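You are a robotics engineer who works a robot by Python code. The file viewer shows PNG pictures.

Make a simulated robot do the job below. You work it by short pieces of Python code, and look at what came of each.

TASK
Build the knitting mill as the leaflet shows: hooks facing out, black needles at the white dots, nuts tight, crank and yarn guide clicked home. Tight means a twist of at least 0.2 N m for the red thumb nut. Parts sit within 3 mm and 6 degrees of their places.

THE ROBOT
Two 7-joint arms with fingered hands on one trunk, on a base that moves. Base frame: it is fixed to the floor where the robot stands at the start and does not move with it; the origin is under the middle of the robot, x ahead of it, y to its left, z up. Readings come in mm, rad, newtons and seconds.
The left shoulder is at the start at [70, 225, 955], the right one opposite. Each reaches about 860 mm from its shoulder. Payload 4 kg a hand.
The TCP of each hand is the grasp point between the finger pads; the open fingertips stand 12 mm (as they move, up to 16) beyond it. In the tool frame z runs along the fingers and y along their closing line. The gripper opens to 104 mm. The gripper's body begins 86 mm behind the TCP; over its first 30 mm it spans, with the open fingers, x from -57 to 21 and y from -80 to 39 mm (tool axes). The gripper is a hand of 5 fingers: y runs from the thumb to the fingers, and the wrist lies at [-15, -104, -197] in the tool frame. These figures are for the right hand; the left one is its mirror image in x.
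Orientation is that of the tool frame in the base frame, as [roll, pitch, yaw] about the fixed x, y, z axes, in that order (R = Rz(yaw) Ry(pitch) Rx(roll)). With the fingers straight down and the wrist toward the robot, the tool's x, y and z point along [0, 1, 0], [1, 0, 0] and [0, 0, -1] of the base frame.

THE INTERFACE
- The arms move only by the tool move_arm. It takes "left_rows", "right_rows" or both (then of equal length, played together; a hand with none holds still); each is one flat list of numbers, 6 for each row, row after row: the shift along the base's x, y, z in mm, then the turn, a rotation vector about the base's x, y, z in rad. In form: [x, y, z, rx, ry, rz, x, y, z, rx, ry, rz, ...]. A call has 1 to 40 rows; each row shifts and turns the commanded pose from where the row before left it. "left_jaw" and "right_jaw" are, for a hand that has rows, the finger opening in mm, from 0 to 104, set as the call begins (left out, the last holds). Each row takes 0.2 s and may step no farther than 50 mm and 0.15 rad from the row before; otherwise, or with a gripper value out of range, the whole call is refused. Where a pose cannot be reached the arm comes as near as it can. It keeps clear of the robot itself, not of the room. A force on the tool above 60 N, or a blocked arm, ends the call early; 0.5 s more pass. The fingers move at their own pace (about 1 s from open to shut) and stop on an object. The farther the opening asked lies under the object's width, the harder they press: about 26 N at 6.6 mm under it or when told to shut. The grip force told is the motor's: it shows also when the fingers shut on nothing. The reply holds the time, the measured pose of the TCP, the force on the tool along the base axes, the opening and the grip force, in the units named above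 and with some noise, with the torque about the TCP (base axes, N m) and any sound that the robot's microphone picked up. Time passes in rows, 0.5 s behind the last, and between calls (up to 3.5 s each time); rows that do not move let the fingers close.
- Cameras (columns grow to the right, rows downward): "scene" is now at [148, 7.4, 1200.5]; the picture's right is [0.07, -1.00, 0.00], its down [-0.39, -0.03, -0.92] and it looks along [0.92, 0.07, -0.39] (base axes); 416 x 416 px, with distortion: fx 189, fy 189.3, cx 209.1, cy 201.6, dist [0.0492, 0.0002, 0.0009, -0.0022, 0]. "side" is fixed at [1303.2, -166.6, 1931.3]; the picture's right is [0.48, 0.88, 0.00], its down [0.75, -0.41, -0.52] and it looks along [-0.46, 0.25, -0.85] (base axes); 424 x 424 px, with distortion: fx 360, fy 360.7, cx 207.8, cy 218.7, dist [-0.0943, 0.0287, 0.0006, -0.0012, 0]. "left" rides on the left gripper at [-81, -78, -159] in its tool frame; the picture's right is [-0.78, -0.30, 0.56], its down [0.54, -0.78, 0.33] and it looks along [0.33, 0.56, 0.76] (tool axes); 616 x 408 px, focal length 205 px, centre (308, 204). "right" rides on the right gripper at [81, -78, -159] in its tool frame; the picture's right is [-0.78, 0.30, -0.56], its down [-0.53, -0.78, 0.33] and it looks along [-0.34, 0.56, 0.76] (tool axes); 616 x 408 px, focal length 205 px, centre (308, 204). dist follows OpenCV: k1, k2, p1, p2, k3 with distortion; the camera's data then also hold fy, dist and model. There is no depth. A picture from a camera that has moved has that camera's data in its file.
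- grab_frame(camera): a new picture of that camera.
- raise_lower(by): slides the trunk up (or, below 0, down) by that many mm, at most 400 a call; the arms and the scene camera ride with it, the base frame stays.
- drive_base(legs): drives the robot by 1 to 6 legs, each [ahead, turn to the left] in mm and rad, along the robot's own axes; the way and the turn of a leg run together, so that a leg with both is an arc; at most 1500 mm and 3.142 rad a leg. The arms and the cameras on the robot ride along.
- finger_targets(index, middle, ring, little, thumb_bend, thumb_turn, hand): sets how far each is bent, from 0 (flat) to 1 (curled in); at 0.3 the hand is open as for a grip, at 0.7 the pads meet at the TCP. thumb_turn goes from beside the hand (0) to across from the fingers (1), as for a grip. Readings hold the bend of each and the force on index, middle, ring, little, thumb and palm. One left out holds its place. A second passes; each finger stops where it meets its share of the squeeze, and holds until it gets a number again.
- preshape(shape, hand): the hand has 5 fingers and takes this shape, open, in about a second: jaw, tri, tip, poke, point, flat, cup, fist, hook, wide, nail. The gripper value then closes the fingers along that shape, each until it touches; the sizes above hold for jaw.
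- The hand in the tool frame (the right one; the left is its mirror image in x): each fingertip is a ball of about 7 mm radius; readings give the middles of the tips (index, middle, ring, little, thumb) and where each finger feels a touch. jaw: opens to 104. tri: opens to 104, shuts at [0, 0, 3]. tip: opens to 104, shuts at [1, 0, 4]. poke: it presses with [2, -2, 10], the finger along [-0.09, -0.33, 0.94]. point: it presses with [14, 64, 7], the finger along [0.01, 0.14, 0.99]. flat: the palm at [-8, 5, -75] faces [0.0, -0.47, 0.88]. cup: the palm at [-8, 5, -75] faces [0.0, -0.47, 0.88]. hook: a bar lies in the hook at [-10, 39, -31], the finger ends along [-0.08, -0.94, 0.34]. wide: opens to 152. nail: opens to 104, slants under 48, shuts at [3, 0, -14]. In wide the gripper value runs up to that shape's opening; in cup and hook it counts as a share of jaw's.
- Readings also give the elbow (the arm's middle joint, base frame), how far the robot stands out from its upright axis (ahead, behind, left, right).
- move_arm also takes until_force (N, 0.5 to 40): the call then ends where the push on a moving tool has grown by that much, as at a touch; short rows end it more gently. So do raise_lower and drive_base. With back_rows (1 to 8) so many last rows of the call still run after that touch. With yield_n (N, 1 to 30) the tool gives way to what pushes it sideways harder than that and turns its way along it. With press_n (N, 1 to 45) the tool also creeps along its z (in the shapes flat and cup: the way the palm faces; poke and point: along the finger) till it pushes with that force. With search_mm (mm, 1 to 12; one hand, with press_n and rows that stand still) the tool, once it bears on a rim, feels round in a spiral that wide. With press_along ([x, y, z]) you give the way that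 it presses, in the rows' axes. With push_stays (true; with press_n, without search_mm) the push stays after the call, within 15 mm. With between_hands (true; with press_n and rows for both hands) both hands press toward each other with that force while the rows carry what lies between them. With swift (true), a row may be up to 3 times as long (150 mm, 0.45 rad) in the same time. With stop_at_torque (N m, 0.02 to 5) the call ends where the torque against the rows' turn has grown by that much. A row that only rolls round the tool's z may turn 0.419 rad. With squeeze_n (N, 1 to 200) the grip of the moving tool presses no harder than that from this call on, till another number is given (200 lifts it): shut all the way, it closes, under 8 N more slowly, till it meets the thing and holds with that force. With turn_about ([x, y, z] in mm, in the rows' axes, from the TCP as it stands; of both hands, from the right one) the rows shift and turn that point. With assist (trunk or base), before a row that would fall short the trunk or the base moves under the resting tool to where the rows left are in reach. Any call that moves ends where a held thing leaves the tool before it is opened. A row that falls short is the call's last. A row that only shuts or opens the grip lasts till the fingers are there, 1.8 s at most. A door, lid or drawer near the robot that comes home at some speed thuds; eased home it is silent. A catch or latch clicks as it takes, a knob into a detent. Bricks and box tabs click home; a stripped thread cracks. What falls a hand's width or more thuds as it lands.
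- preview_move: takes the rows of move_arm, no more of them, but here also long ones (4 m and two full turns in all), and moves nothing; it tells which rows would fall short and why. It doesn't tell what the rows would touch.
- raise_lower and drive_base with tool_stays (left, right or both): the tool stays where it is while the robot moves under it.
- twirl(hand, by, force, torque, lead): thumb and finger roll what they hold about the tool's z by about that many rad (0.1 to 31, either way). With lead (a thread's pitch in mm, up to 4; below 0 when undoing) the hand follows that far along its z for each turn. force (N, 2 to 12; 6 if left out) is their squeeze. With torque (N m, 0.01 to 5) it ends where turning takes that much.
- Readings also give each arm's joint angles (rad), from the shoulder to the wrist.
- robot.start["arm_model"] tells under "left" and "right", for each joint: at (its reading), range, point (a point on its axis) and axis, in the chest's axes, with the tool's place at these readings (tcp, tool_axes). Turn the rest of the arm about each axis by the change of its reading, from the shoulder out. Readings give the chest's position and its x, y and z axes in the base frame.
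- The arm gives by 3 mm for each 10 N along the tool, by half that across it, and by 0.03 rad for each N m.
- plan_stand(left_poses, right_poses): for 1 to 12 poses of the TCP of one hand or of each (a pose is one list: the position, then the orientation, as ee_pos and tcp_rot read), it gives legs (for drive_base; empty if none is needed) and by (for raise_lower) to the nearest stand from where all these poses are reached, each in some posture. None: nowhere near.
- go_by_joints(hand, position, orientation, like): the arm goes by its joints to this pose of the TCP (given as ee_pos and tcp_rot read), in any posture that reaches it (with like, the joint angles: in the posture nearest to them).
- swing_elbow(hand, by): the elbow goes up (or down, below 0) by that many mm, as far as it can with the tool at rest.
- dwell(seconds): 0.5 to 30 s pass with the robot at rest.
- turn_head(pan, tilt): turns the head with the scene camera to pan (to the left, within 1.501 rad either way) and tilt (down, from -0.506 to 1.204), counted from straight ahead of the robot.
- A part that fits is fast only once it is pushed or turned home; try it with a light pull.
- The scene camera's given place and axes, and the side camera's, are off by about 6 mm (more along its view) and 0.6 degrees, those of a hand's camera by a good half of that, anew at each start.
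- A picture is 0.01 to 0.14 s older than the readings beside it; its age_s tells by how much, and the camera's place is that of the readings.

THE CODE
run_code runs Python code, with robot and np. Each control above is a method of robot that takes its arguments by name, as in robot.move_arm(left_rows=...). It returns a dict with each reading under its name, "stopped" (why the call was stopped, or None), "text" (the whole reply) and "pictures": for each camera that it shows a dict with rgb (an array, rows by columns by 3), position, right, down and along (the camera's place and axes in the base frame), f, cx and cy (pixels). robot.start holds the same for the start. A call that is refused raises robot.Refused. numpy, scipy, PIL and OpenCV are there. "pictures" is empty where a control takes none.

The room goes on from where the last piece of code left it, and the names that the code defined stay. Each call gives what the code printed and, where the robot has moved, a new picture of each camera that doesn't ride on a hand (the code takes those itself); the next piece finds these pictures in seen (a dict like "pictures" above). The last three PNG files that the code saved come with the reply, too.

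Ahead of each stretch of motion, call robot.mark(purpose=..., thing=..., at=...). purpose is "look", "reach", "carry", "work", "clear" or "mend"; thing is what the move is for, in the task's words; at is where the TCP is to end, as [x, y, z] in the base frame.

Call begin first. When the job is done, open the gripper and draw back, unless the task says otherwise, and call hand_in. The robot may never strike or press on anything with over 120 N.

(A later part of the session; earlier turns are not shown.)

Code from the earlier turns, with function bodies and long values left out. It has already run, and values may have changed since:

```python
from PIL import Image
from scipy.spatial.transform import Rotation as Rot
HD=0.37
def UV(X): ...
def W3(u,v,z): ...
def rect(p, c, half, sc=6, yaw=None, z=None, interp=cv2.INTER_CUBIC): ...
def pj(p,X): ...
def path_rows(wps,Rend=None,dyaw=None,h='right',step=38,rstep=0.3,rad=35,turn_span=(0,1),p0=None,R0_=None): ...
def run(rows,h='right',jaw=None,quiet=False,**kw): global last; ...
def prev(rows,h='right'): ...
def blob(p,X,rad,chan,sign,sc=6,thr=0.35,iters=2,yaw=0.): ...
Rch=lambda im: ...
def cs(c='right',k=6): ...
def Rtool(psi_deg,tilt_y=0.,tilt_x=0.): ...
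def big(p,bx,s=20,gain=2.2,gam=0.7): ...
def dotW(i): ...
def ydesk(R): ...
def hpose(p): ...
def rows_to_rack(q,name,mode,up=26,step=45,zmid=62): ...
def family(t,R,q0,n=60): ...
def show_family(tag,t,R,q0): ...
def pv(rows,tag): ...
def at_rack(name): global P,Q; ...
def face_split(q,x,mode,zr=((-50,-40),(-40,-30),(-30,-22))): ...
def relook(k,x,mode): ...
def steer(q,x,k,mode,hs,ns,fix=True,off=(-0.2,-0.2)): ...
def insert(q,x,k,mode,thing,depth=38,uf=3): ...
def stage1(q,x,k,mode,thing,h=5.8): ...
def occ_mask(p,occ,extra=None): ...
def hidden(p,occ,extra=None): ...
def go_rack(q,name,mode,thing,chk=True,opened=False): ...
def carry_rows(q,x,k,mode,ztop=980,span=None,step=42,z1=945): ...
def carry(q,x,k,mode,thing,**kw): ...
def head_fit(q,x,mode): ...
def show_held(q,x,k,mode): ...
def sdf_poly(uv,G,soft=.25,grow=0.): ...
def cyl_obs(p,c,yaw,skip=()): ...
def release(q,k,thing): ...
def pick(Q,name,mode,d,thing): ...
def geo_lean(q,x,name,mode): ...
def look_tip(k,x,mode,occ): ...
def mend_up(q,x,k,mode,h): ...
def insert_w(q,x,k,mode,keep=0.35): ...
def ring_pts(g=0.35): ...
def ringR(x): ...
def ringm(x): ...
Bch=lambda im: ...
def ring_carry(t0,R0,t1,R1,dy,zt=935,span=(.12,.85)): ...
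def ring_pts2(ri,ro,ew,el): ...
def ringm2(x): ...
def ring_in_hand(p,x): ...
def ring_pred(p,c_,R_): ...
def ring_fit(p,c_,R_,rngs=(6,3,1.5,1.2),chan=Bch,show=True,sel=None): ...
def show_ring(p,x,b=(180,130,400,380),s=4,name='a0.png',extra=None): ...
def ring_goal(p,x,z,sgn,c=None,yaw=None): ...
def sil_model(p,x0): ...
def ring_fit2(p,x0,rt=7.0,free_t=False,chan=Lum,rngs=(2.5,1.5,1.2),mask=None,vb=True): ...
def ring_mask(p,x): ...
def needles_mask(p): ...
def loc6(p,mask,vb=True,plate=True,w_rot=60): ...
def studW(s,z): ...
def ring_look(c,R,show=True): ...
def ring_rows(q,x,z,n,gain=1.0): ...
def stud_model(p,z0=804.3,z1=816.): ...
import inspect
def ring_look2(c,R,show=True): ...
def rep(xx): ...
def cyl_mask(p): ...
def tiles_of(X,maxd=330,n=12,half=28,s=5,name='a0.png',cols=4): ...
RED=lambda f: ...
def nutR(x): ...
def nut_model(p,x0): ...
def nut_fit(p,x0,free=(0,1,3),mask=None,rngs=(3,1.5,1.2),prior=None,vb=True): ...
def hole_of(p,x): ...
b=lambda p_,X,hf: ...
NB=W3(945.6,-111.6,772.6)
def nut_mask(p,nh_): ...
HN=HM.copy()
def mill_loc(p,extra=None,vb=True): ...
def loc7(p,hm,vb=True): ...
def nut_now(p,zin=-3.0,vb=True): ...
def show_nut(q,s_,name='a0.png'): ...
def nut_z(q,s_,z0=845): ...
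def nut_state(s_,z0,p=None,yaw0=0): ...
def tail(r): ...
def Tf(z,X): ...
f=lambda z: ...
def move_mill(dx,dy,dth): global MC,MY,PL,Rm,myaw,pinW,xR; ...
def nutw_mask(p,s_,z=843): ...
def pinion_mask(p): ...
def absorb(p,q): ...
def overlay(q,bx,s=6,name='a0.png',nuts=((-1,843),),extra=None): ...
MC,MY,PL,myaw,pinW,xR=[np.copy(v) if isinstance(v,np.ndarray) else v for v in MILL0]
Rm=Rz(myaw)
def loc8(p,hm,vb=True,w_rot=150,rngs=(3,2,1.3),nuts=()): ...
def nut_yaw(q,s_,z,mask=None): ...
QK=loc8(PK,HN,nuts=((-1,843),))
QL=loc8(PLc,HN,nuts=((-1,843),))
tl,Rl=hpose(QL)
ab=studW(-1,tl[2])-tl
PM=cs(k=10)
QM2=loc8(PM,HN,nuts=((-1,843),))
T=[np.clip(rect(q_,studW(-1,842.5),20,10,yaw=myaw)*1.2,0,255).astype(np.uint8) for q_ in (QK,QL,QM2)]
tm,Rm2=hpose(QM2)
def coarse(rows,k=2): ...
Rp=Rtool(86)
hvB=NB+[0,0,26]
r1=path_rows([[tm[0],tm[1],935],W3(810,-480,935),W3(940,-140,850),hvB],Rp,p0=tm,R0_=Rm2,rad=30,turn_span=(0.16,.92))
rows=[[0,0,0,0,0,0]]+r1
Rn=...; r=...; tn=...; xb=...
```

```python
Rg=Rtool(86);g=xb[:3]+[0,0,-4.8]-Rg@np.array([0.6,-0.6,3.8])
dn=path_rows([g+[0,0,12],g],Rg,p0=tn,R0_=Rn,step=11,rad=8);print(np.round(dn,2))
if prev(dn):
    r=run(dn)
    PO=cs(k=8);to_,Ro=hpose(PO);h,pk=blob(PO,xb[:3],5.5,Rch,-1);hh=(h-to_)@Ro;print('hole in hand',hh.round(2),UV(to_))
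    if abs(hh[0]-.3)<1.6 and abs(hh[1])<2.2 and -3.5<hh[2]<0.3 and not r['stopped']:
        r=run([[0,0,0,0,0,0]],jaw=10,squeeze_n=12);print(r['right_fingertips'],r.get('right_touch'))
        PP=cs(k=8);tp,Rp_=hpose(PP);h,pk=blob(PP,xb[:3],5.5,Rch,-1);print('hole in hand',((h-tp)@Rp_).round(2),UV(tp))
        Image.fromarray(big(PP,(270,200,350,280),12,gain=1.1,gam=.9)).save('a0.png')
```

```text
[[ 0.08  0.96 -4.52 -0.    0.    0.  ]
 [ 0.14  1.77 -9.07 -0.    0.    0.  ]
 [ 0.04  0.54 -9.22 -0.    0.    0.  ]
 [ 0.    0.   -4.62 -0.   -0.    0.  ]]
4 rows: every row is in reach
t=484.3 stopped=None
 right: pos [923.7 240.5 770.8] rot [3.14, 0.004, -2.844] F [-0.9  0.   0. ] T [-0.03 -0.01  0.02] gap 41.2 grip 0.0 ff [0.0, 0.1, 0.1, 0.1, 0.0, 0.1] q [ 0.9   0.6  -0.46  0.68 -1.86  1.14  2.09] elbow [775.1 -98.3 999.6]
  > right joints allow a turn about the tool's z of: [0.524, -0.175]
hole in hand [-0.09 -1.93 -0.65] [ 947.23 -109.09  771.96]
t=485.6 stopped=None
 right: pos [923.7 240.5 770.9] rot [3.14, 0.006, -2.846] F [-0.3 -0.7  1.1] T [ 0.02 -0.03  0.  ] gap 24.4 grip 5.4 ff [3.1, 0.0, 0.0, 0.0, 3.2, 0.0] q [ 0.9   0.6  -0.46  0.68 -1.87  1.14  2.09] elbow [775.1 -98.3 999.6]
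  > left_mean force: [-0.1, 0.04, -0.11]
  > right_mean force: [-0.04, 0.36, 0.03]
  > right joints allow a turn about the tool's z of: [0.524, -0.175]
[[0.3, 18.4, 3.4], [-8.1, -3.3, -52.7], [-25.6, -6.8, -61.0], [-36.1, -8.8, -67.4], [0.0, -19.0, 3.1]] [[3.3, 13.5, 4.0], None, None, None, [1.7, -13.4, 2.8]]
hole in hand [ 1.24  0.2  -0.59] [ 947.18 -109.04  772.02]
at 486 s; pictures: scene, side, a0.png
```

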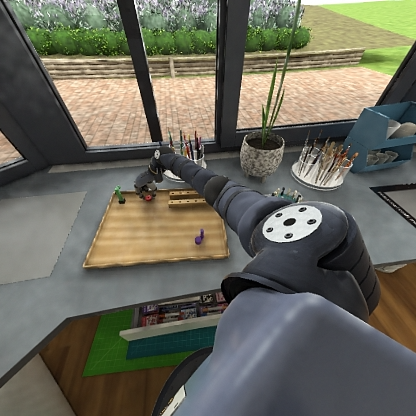

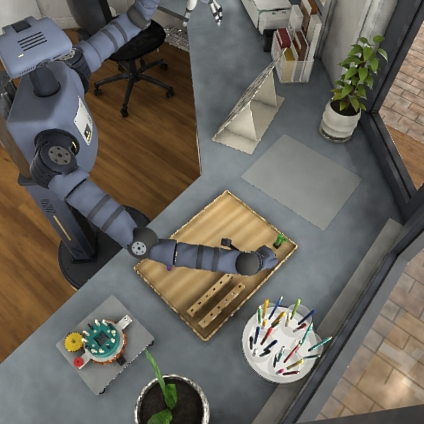

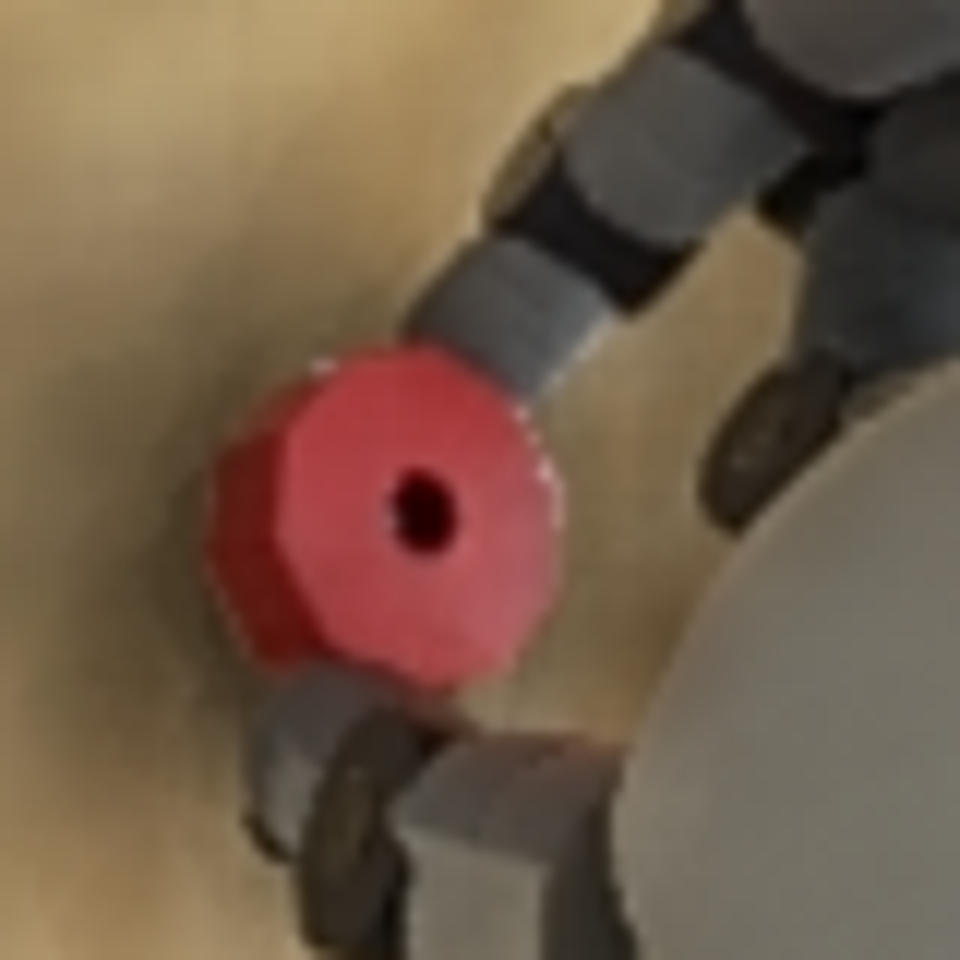

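```python
rr=robot.grab_frame(camera='right');print({k:v for k,v in rr.items() if k.startswith('right_') and ('grip' in k or 'finger' in k or 'touch' in k)})
PP=cs(k=8);tp,Rp_=hpose(PP);h,pk=blob(PP,xb[:3],5.5,Rch,-1);print('hole in hand',((h-tp)@Rp_).round(2),UV(tp))
Image.fromarray(big(PP,(270,200,350,280),12,gain=1.1,gam=.9)).save('a0.png')
nh=np.array([1.5,-0.1,-1.2])
for ps in (165,178):
    R1=Rtool(ps);hv=studW(1,838.5+16.3+8)-R1@nh
    r3=path_rows([tp+[0,0,70],[hv[0],hv[1],915],hv],R1,p0=tp,R0_=Rp_,rad=30,turn_span=(0.1,.88),dyaw=np.radians(ps-86))
    pv(r3+[[0,0,-20,0,0,0],[0,0,0,0,0,-.5]],str(ps))
```

```text
{}
hole in hand [ 1.24  0.2  -0.59] [ 947.18 -109.04  772.02]
165 19 every row is in reach
178 19 every row is in reach
at 486 s; pictures: scene, side, a0.png
```

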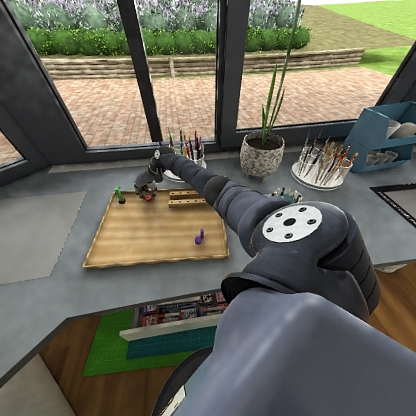

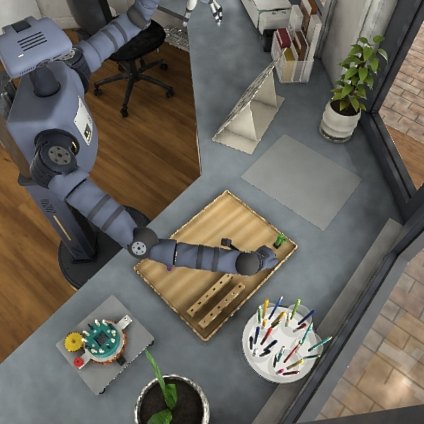

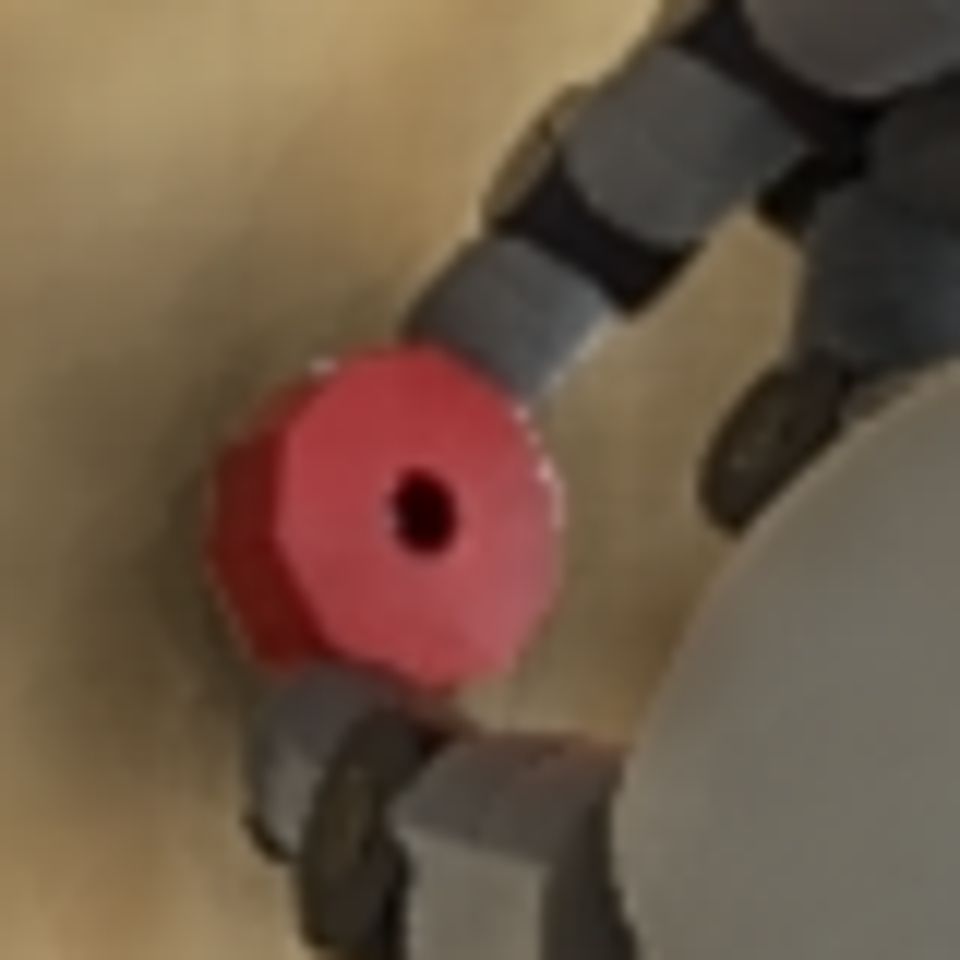

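```python
ps=178;R1=Rtool(ps);hv=studW(1,838.5+16.3+9)-R1@nh
r3=[[0,0,0,0,0,0]]+path_rows([tp+[0,0,70],[hv[0],hv[1],915],hv],R1,p0=tp,R0_=Rp_,rad=30,turn_span=(0.1,.88),dyaw=np.radians(ps-86))
if prev(r3):
    robot.mark(purpose='carry',thing='red thumb nut',at=[float(v) for v in hv])
    r=run(r3,jaw=10);print(r['right_fingertips'],r.get('right_touch'))
    def nut_now2(p,s_,nh_):
        q=loc8(p,HN|nut_mask(p,nh_),nuts=((-1,843),));t,Rt=hpose(q);h,pk=blob(q,t+Rt@nh_,5.5,Rch,-1)
        print('in hand',((h-t)@Rt).round(2),'to stud',((h-studW(s_,838.5))@Rm).round(2),ydesk(Rt).round(1),Rt[:,2]);return q,t,Rt,h
    PQ=cs(k=10);QQ,tq,Rq,h=nut_now2(PQ,1,nh)
    overlay(QQ,(60,60,380,360),4,nuts=((-1,842.5),(1,826.2)))
```

```text
18 rows: every row is in reach
t=489.7 stopped=None
 right: pos [ 905.5 -238.5  861.1] rot [-3.141, 0.001, -1.229] F [-1.2 -0.6 -1.3] T [-0.01  0.   -0.02] gap 21.6 grip 5.4 ff [4.9, 0.0, 0.0, 0.0, 4.9, 0.0] q [ 0.08  1.87 -0.82  1.54 -0.86  1.48  0.38] elbow [ 819.  -362.4 1247.3]
  > right joints allow a turn about the tool's z of: [5.061, -5.585]
[[-0.2, 16.1, 4.1], [-8.3, -2.1, -58.2], [-25.3, -5.6, -64.1], [-37.3, -5.6, -69.1], [0.1, -18.1, 2.8]] [[2.1, 13.5, 3.4], None, None, None, [2.3, -13.7, 3.3]]
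dots [-1.18, 0.88, -1.06, 0.63, -1.9, 0.89] plate 68 0.25 ring 72 0.15 moved [-1.59 -2.53  1.7 ]
in hand [ 2.95 -0.24 -1.2 ] to stud [ 1.8  -4.84 24.4 ] 178.3 [ 0.01  0.01 -1.  ]
at 490 s; pictures: scene, side, a0.png
```

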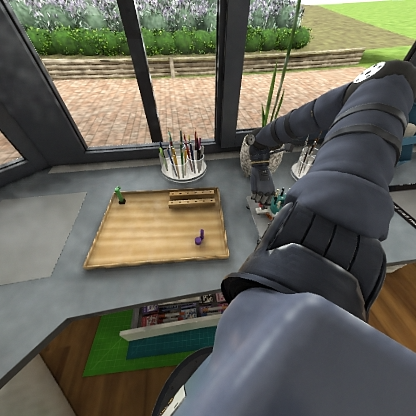

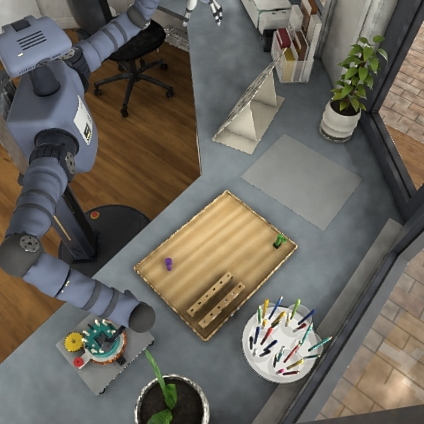

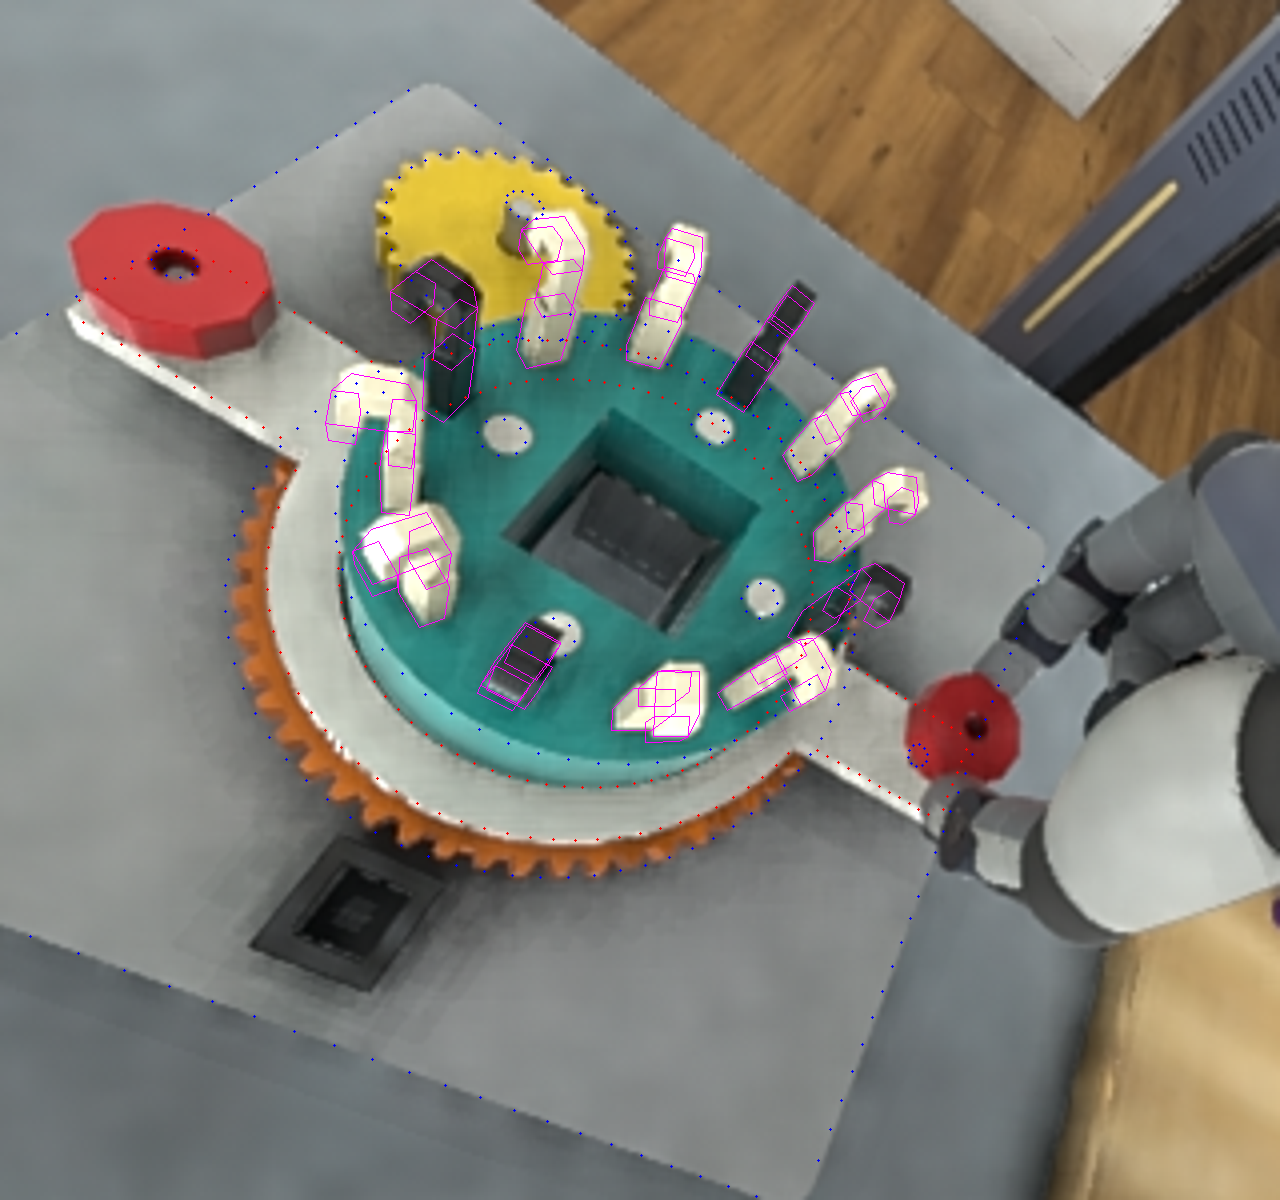

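```python
bx=(270,200,350,280)
Image.fromarray(np.hstack([big(PP,bx,8,gain=1.4,gam=.8),big(PQ,bx,8,gain=1.4,gam=.8)])).save('a0.png')
src=inspect.getsource(loc8).replace('def loc8(p,hm,vb=True,','def loc9(p,hm,vb=True,wd=0.3,').replace('(pj(q,T(X))[0]-u)*3','(pj(q,T(X))[0]-u)*wd').replace('(s.fun[:2*len(ob)]/3)','(s.fun[:2*len(ob)]/wd)');exec(src)
QQ=loc9(PQ,HN|nut_mask(PQ,np.array([3,0,-1.])),nuts=((-1,843),));tq,Rq=hpose(QQ)
print(nut_z(QQ,-1,842.5))
for k in range(4):
    Xb,pk=blob(QQ,dotW(k),6,Rch,1);print(k,((Xb-dotW(k))@Rm).round(2),pk.round())
h,pk=blob(QQ,tq+Rq@np.array([3,-.2,-1.2]),5.5,Rch,-1)
for t0 in ((0,0),(0.15,0),(-.15,0),(0,.15),(0,-.15)):
    uh=pj(QQ,h)[0];pr=lambda y:np.concatenate([(pj(QQ,y[:3])[0]-uh)*2,[(((y[:3]-tq)@Rq)[1]+0.1)*1.0]])
    x=nut_fit(QQ,[*h,HD+np.radians(178),12.7,10.5,*t0],free=(0,1,2,3,6,7),mask=HN,prior=pr,rngs=(2.5,1.5,1.2))
    print(((x[:3]-tq)@Rq).round(2),(nutR(x)[:,2]@Rq).round(3),np.degrees(x[3]-HD).round(1))
```

```text
dots [-1.2, 0.95, -1.05, 0.69, -1.87, 0.94] plate 69 0.26 ring 71 0.14 moved [-1.6  -2.73  1.79]
(np.float64(842.6322667377965), np.float64(0.241986351660588), array([ 959.55, -409.01,  842.63]))
0 [-2.77  0.79  0.  ] 179.0
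1 [-1.37  0.45  0.  ] 171.0
2 [-1.26  0.35  0.  ] 155.0
3 [-1.52  0.48  0.  ] 137.0
  n [11] med 0.06 inl 14
[ 2.89 -0.13 -1.04] [ 0.04  0.01 -1.  ] 173.5
  n [11] med 0.06 inl 14
[ 2.9  -0.13 -1.06] [ 0.04  0.   -1.  ] 174.5
  n [11] med 0.07 inl 14
[ 2.88 -0.12 -1.03] [ 0.04  0.01 -1.  ] 172.7
  n [11] med 0.06 inl 14
[ 2.88 -0.13 -1.04] [ 0.04  0.01 -1.  ] 172.9
  n [11] med 0.06 inl 14
[ 2.9  -0.13 -1.06] [ 0.04  0.   -1.  ] 174.5
at 490 s; pictures: a0.png
```

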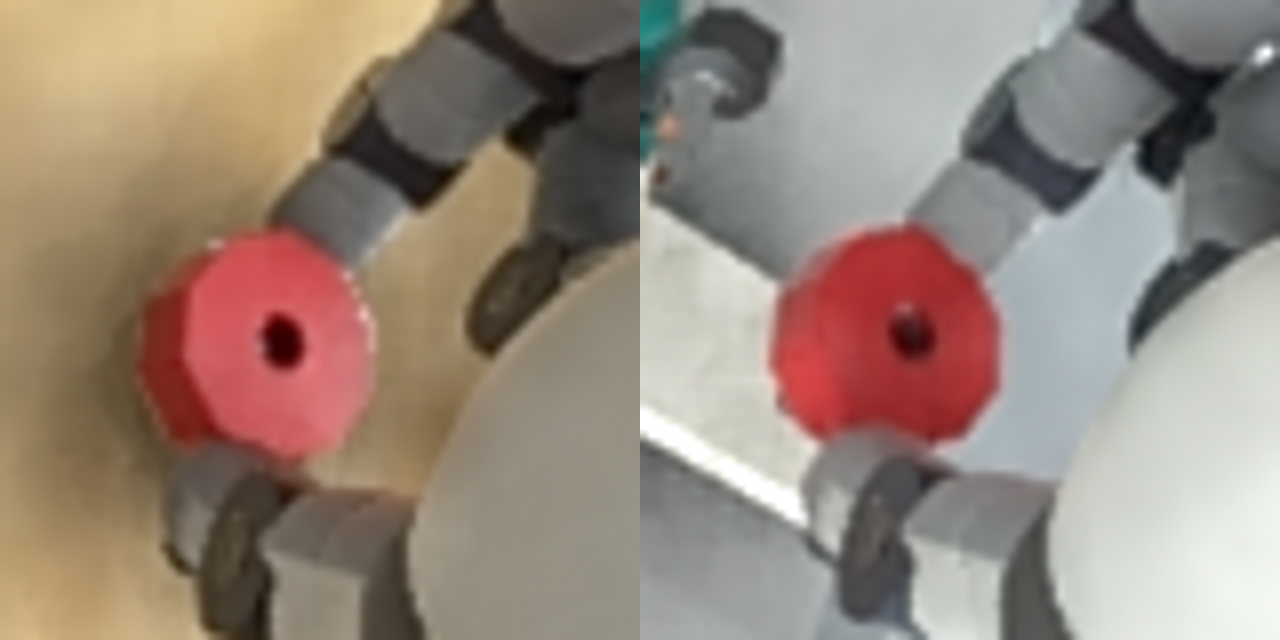

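```python
CO=np.array([-1.1,0.4,0])
def dotW(i): return MC+Rm@CO+29.05*np.array([np.cos(MY+i*np.pi/2),np.sin(MY+i*np.pi/2),0])+[0,0,0.4]
def slotW(k,yaw=None):
    y=MY if yaw is None else yaw
    return MC+Rm@CO+40.1*np.array([np.cos(y+k*np.pi/6),np.sin(y+k*np.pi/6),0])
def nut_pose(p,s_,nh_):
    q=loc9(p,HN|nut_mask(p,nh_),nuts=((-1,843),),wd=1.0);t,Rt=hpose(q);h,pk=blob(q,t+Rt@nh_,5.5,Rch,-1);uh=pj(q,h)[0]
    pr=lambda y:np.concatenate([(pj(q,y[:3])[0]-uh)*2,[(((y[:3]-t)@Rt)[1]+0.1)*1.0]])
    x=nut_fit(q,[*h,HD+np.radians(ydesk(Rt)-4),12.7,10.5,0,0],free=(0,1,2,3,6,7),mask=HN,prior=pr,rngs=(2.5,1.5,1.2),vb=False)
    bt=x[:3]-16.3*nutR(x)[:,2];print('in hand',((x[:3]-t)@Rt).round(2),'axis',(nutR(x)[:,2]@Rm).round(3),'top',((x[:3]-studW(s_,0))@Rm).round(2),'bottom to tip',((bt-studW(s_,838.5))@Rm).round(2),'right nut',np.round(nut_z(q,-1,842.5)[:2],2))
    return q,t,Rt,x,bt
nh=np.array([2.9,-.1,-1.05])
QQ,tq,Rq,x,bt=nut_pose(PQ,1,nh)
dv=studW(1,838.5+3)-bt;print(dv)
robot.mark(purpose='carry',thing='red thumb nut',at=[float(v) for v in tq+dv])
r=run([[*(dv/2),0,0,0]]*2)
PR=cs(k=10);QR,tr,Rr,x,bt=nut_pose(PR,1,nh);show_nut(QR,1)
```

```text
dots [-0.1, 0.12, 0.02, 0.08, -0.38, 0.21] plate 68 0.24 ring 70 0.17 moved [-1.31 -2.72  1.59]
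in hand [ 2.88 -0.12 -1.03] axis [-0.03 -0.05  1.  ] top [  1.76  -4.83 862.78] bottom to tip [ 2.2  -4.08  8.01] right nut [842.51   0.27]
[-3.37  3.19 -5.01]
t=490.6 stopped=None
 right: pos [ 900.9 -234.4  856.4] rot [-3.141, -0.001, -1.229] F [0.3 0.4 0. ] T [-0.03  0.   -0.02] gap 21.6 grip 5.9 ff [4.9, 0.0, 0.0, 0.0, 4.9, 0.0] q [ 0.08  1.86 -0.82  1.55 -0.87  1.46  0.4 ] elbow [ 822.3 -358.5 1244.6]
  > right joints allow a turn about the tool's z of: [5.061, -2.793]
dots [-0.07, 0.42, 0.01, 0.06, -0.3, 0.27] plate 69 0.22 ring 74 0.14 moved [-0.76 -2.55  1.97]
in hand [ 2.9  -0.13 -1.18] axis [-0.03 -0.04  1.  ] top [ -0.65  -0.24 858.36] bottom to tip [-0.1   0.42  3.59] right nut [842.38   0.22]
at 491 s; pictures: scene, side, a0.png
```

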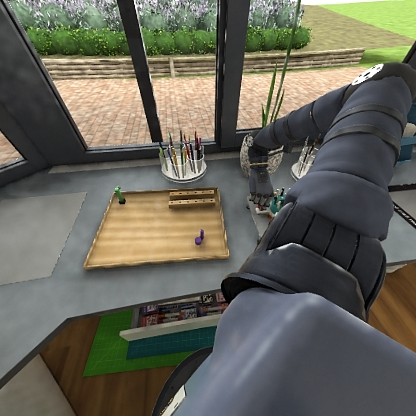

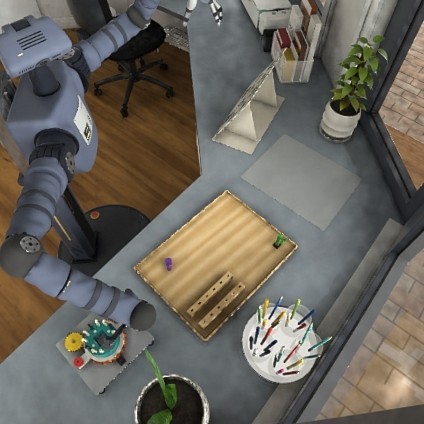

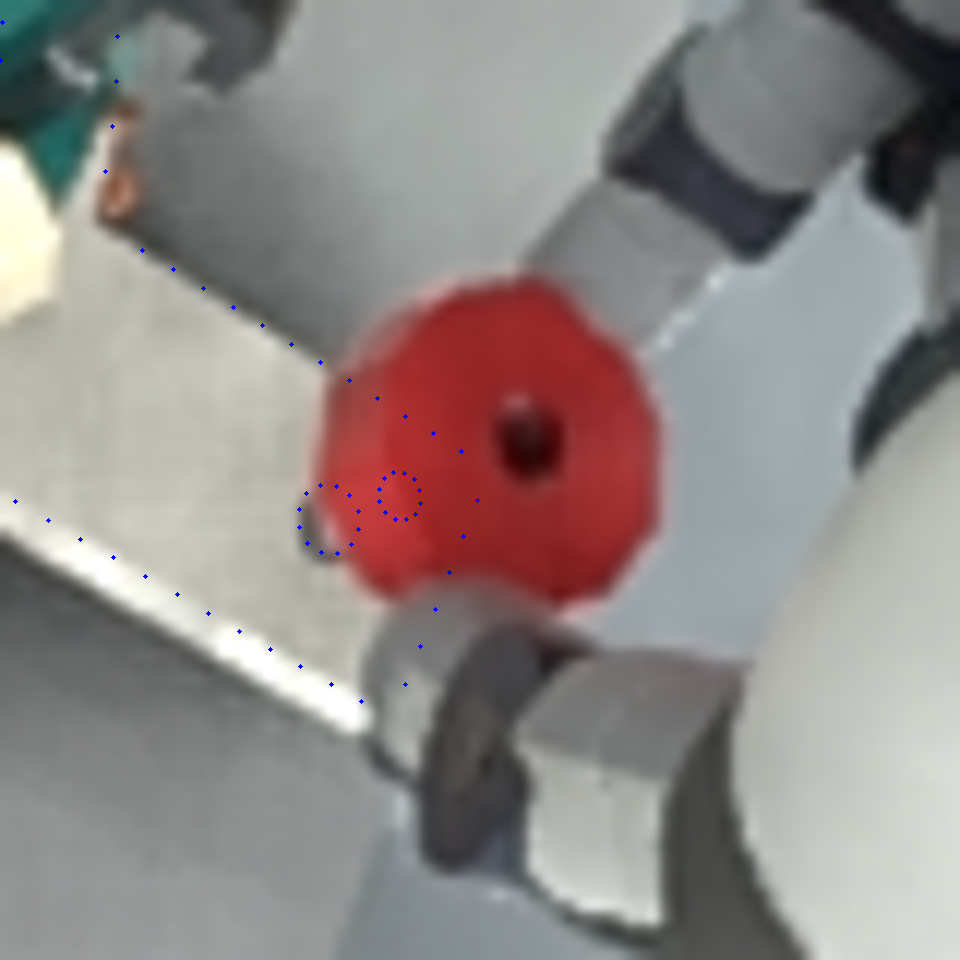

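```python
dv=Rm@np.array([0.35,-0.1,-1.5])
robot.mark(purpose='carry',thing='red thumb nut',at=[float(v) for v in tr+[0,0,-12]])
r=run([[*dv,0,0,0]]+[[0,0,-1.3,0,0,0]]*10,until_force=2.6)
print(r.get('right_touch'),r['right_fingertips'])
PS=cs(k=10);QS,ts_,Rs_,x,bt=nut_pose(PS,1,nh);show_nut(QS,1);print(nut_z(QS,1,846))
```

```text
t=492.2 stopped=stopped in row 6 (right hand): the force on the tool changed by as much as was asked; the commanded pose now lies on the row's line, as far along as the tool got
 right: pos [ 900.4 -234.   853.8] rot [-3.141, -0.001, -1.229] F [ 0.1 -0.2  1.1] T [ 0.   -0.04 -0.01] gap 21.2 grip 6.9 ff [6.0, 0.0, 0.0, 0.0, 5.7, 0.0] q [ 0.08  1.86 -0.81  1.55 -0.87  1.46  0.4 ] elbow [ 823.2 -358.6 1241.3]
  > right joints allow a turn about the tool's z of: [5.061, -2.793]
  > stopped in row 6 (right hand): the force on the tool changed by as much as was asked; the commanded pose now lies on the row's line, as far along as the tool got
[[1.6, 13.5, 3.8], None, None, None, [2.1, -13.2, 2.9]] [[-0.2, 16.1, 4.1], [-8.3, -2.1, -58.2], [-25.3, -5.6, -64.1], [-37.3, -5.6, -69.1], [0.1, -18.1, 2.8]]
dots [-0.26, 0.49, -0.0, 0.2, -0.29, 0.24] plate 69 0.24 ring 73 0.16 moved [-1.23 -2.31  0.88]
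in hand [ 2.29 -0.08 -1.02] axis [0.01 0.03 1.  ] top [ -1.75   1.6  855.08] bottom to tip [-1.87  1.14  0.29] right nut [842.44   0.28]
(np.float64(858.1775049691101), np.float64(0.27623525594863896), array([ 903.08, -238.14,  858.18]))
at 492 s; pictures: scene, side, a0.png
```

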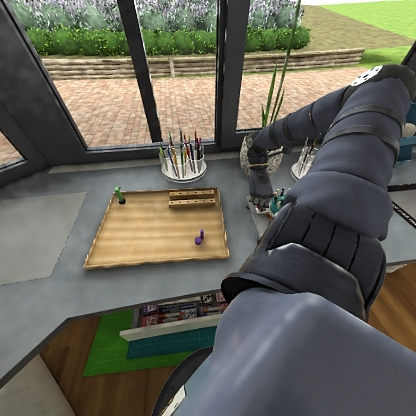

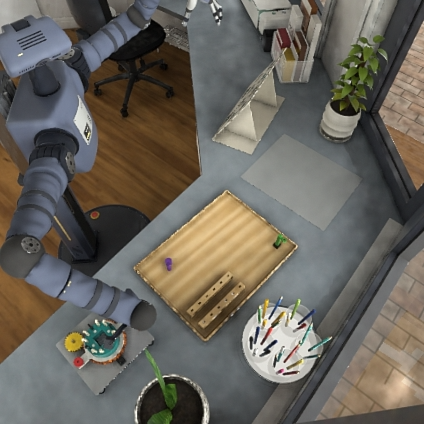

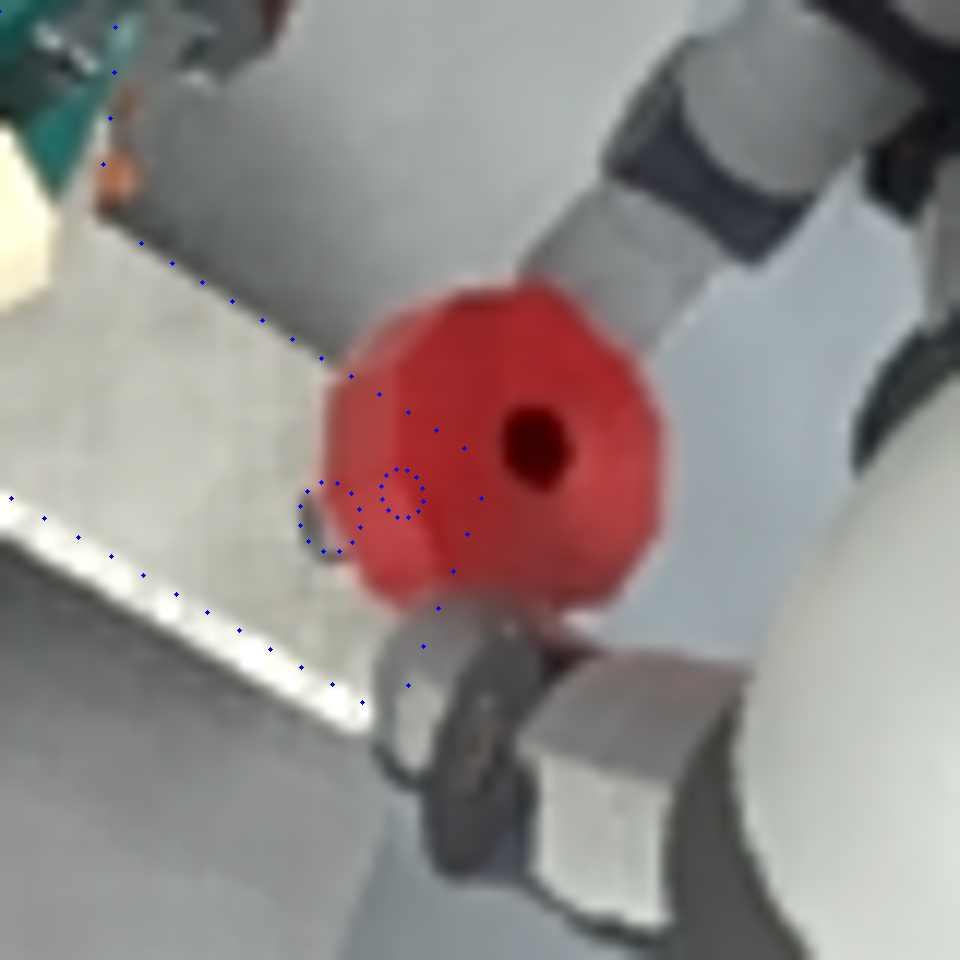

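```python
dv=Rm@np.array([1.85,-1.2,0])
robot.mark(purpose='carry',thing='red thumb nut',at=[float(v) for v in ts_+dv+[0,0,-9]])
r=run([[*(dv*.3+[0,0,1.0]),0,0,0],[*(dv*.7),0,0,0]])
PT=cs(k=10);QT,tt_,Rt_,x,bt=nut_pose(PT,1,np.array([2.4,-.1,-1.0]));show_nut(QT,1);print(nut_z(QT,1,855))
print(((hpose(PT)[0]-hpose(PS)[0])@Rm).round(2),((hpose(PS)[0]-hpose(PR)[0])@Rm).round(2))
```

```text
t=492.9 stopped=None
 right: pos [ 903.6 -233.8  852.9] rot [-3.141, -0.001, -1.229] F [-1.  -0.3 -0.1] T [ 0.   -0.01  0.01] gap 22.0 grip 5.6 ff [4.5, 0.0, 0.0, 0.1, 4.7, 0.0] q [ 0.08  1.85 -0.81  1.54 -0.87  1.46  0.4 ] elbow [ 823.2 -358.6 1241.3]
  > right joints allow a turn about the tool's z of: [5.061, -2.793]
dots [-0.24, 0.47, 0.0, 0.1, -0.14, 0.35] plate 67 0.24 ring 73 0.17 moved [-1.88 -2.63  1.52]
in hand [ 2.47 -0.11 -0.81] axis [-0.02 -0.05  1.  ] top [  0.21  -0.22 854.65] bottom to tip [ 0.57  0.53 -0.13] right nut [842.5    0.29]
(np.float64(854.205933090754), np.float64(0.016303151225976285), array([ 903.21, -237.88,  854.21]))
[ 2.6  -1.32 -0.74] [-0.94  0.65 -1.99]
at 493 s; pictures: scene, side, a0.png
```

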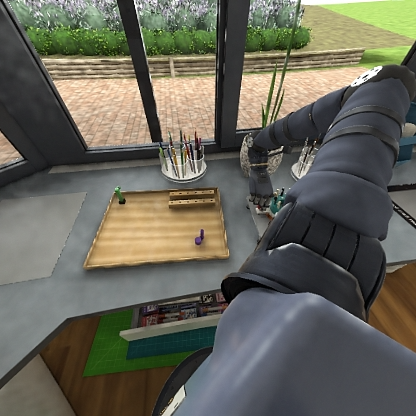

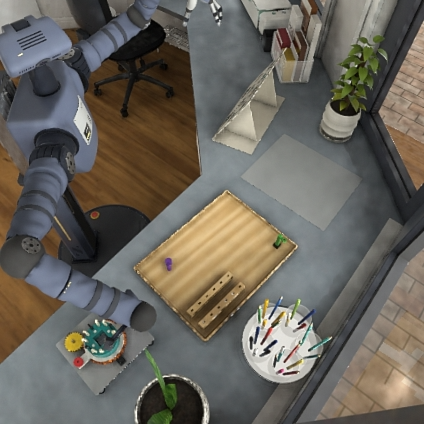

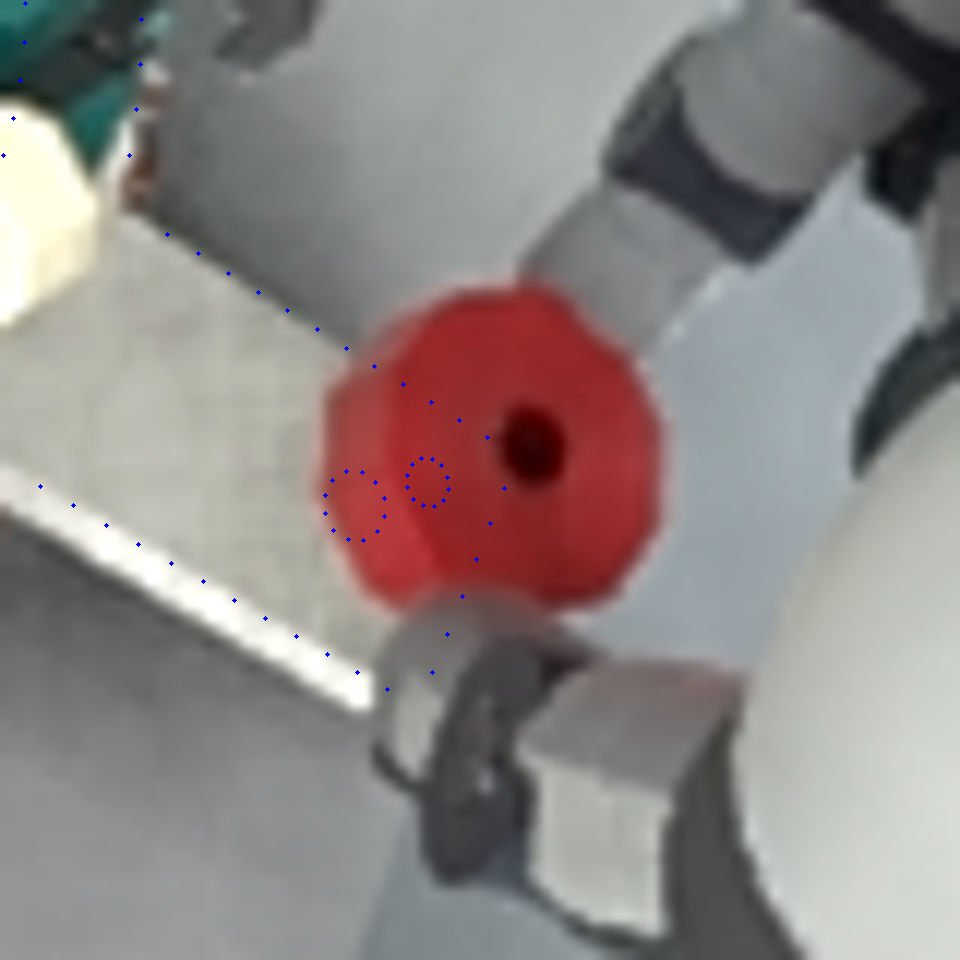

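```python
r=run([[0,0,-1.2,0,0,0]]*10,until_force=3)
print(r.get('right_touch'),r['right_fingertips'])
PU=cs(k=10);QU,tu,Ru,x,bt=nut_pose(PU,1,np.array([2.4,-.1,-1.0]));show_nut(QU,1);print(nut_z(QU,1,847))
```

```text
t=495.5 stopped=stopped in row 10 (right hand): the force on the tool changed by as much as was asked; the commanded pose now lies on the row's line, as far along as the tool got
 right: pos [ 903.1 -233.7  844.2] rot [-3.141, -0.001, -1.229] F [-0.8  0.4  1.6] T [-0.01  0.    0.  ] gap 20.0 grip 9.9 ff [8.4, 0.0, 0.0, 0.0, 7.8, 0.1] q [ 0.07  1.83 -0.81  1.53 -0.89  1.46  0.4 ] elbow [ 825.8 -358.5 1238.4]
  > right joints allow a turn about the tool's z of: [5.236, -2.793]
  > stopped in row 10 (right hand): the force on the tool changed by as much as was asked; the commanded pose now lies on the row's line, as far along as the tool got
[[1.6, 13.3, 3.8], None, None, None, [2.8, -13.0, 2.9]] [[1.2, 17.0, 3.4], [-8.3, -2.1, -58.2], [-25.3, -5.6, -64.1], [-37.3, -5.6, -69.1], [0.1, -18.1, 2.8]]
dots [-0.15, 0.28, 0.01, 0.04, -0.29, 0.23] plate 62 0.25 ring 69 0.16 moved [-1.32 -3.41 -0.04]
in hand [ 3.08 -0.12 -1.04] axis [0.04 0.01 1.  ] top [  0.24   0.11 847.03] bottom to tip [-0.45 -0.01 -7.75] right nut [842.11   0.18]
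(np.float64(846.8955457305515), np.float64(0.28518219764907743), array([ 903.34, -237.64,  846.9 ]))
at 495 s; pictures: scene, side, a0.png
```

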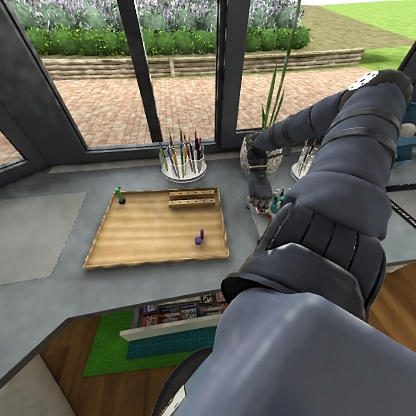

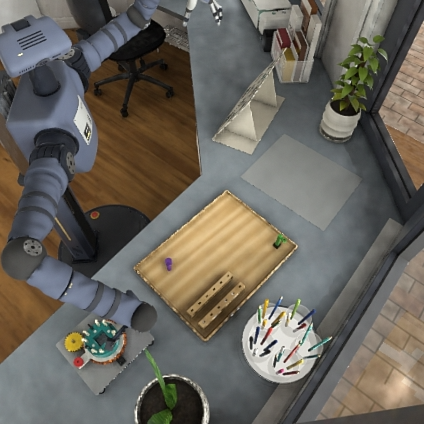

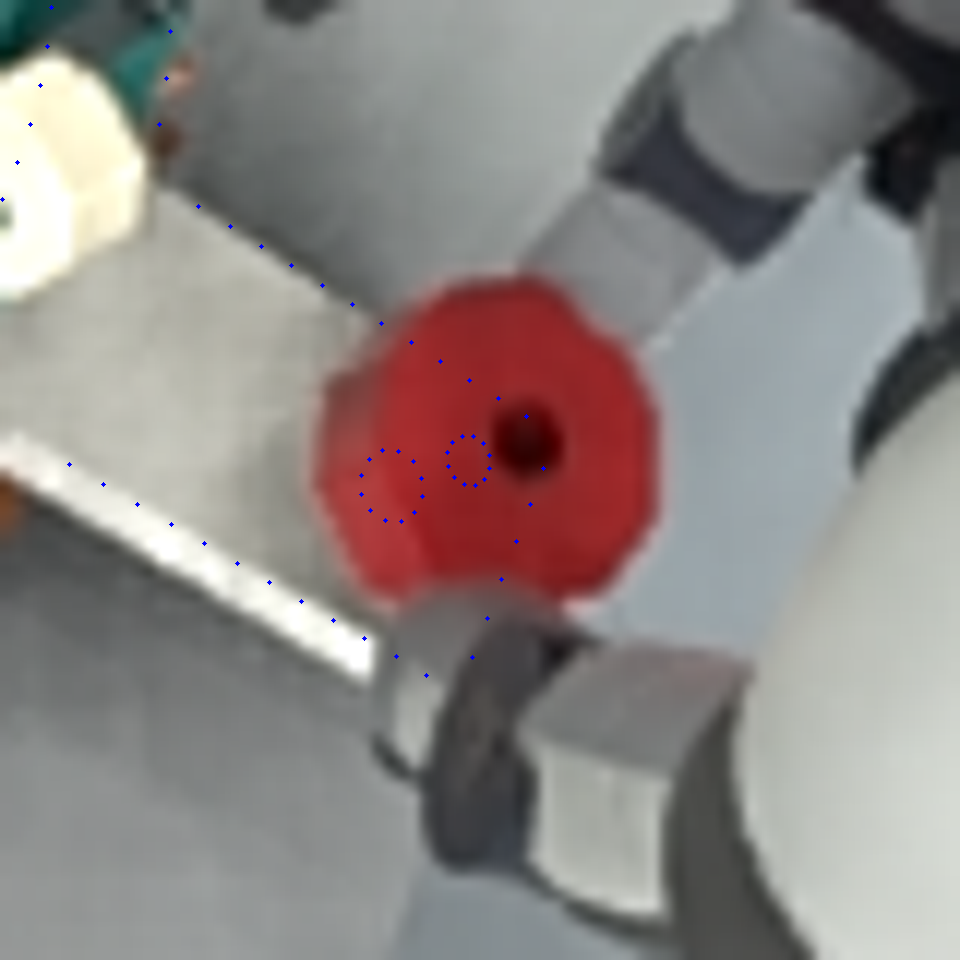

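```python
g=studW(1,846.8-5.0)-Ru@np.array([0.5,-0.3,3.8]);dv=g-tu;print(dv@Ru,dv)
robot.mark(purpose='work',thing='red thumb nut',at=[float(v) for v in g+[0,0,-4]])
r=run([[0,0,0,0,0,0],[*dv,0,0,0]],jaw=31)
def nut_left(z0):
    p=cs(k=10);q=loc9(p,HN|nutw_mask(p,1,z0),nuts=((-1,843),),wd=1.0);t,Rt=hpose(q);z,e,X=nut_z(q,1,z0)
    print('nut top',z.round(2),e.round(2),'in hand',((X-t)@Rt).round(2),'yaw',ydesk(Rt).round(1),'right nut',np.round(nut_z(q,-1,842.5)[:2],2));show_nut(q,1);return q,z,(X-t)@Rt
QV,z,ih=nut_left(847)
```

```text
[2.7  0.5  0.39] [ 0.43 -2.71 -0.4 ]
t=497.0 stopped=None
 right: pos [ 903.3 -237.5  844.1] rot [-3.141, -0.001, -1.229] F [0.7 0.1 0. ] T [ 0.02 -0.02 -0.01] gap 31.1 grip 0.0 ff [0.0, 0.0, 0.0, 0.0, 0.0, 0.0] q [ 0.07  1.84 -0.82  1.53 -0.88  1.45  0.39] elbow [ 823.8 -358.7 1237.4]
  > right joints allow a turn about the tool's z of: [5.236, -2.793]
dots [-0.31, 0.41, -0.1, 0.08, -0.42, 0.4] plate 62 0.19 ring 68 0.12 moved [-1.75 -2.26  1.45]
nut top 847.02 0.08 in hand [-0.77  0.01 -2.27] yaw 178.2 right nut [842.31   0.21]
at 497 s; pictures: scene, side, a0.png
```

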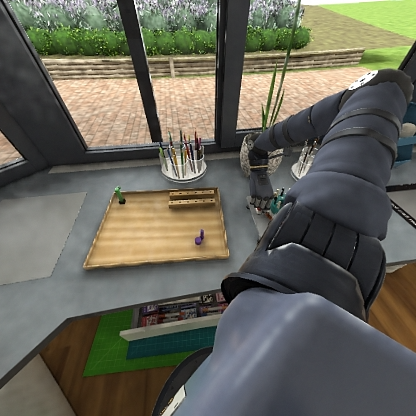

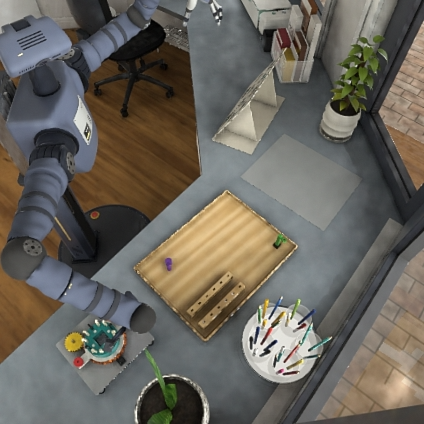

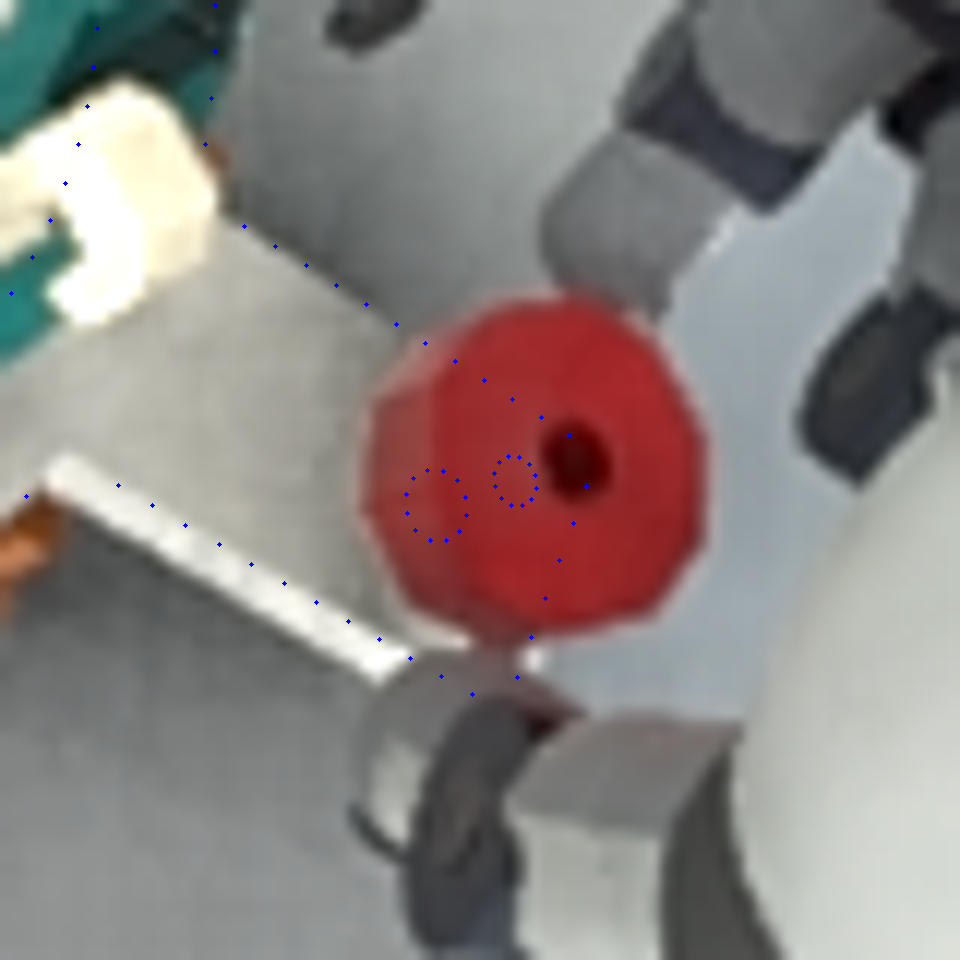

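```python
last=robot.twirl(hand='right',by=12.6,force=6,lead=1.2);tail(last)
QW,z,ih=nut_left(844.5)
```

```text
None | fingers rolled: 12.566 | strokes: 18 [903.1, -237.0, 841.1] [0.4, 0.4, -0.4] [0.02, 0.01, 0.01] 32.0
dots [-0.11, 0.42, -0.02, 0.11, -0.31, 0.12] plate 62 0.24 ring 68 0.14 moved [-1.95 -2.83  0.65]
nut top 844.04 0.14 in hand [-0.72  0.07 -1.3 ] yaw 178.2 right nut [842.39   0.25]
at 535 s; pictures: scene, side, a0.png
```

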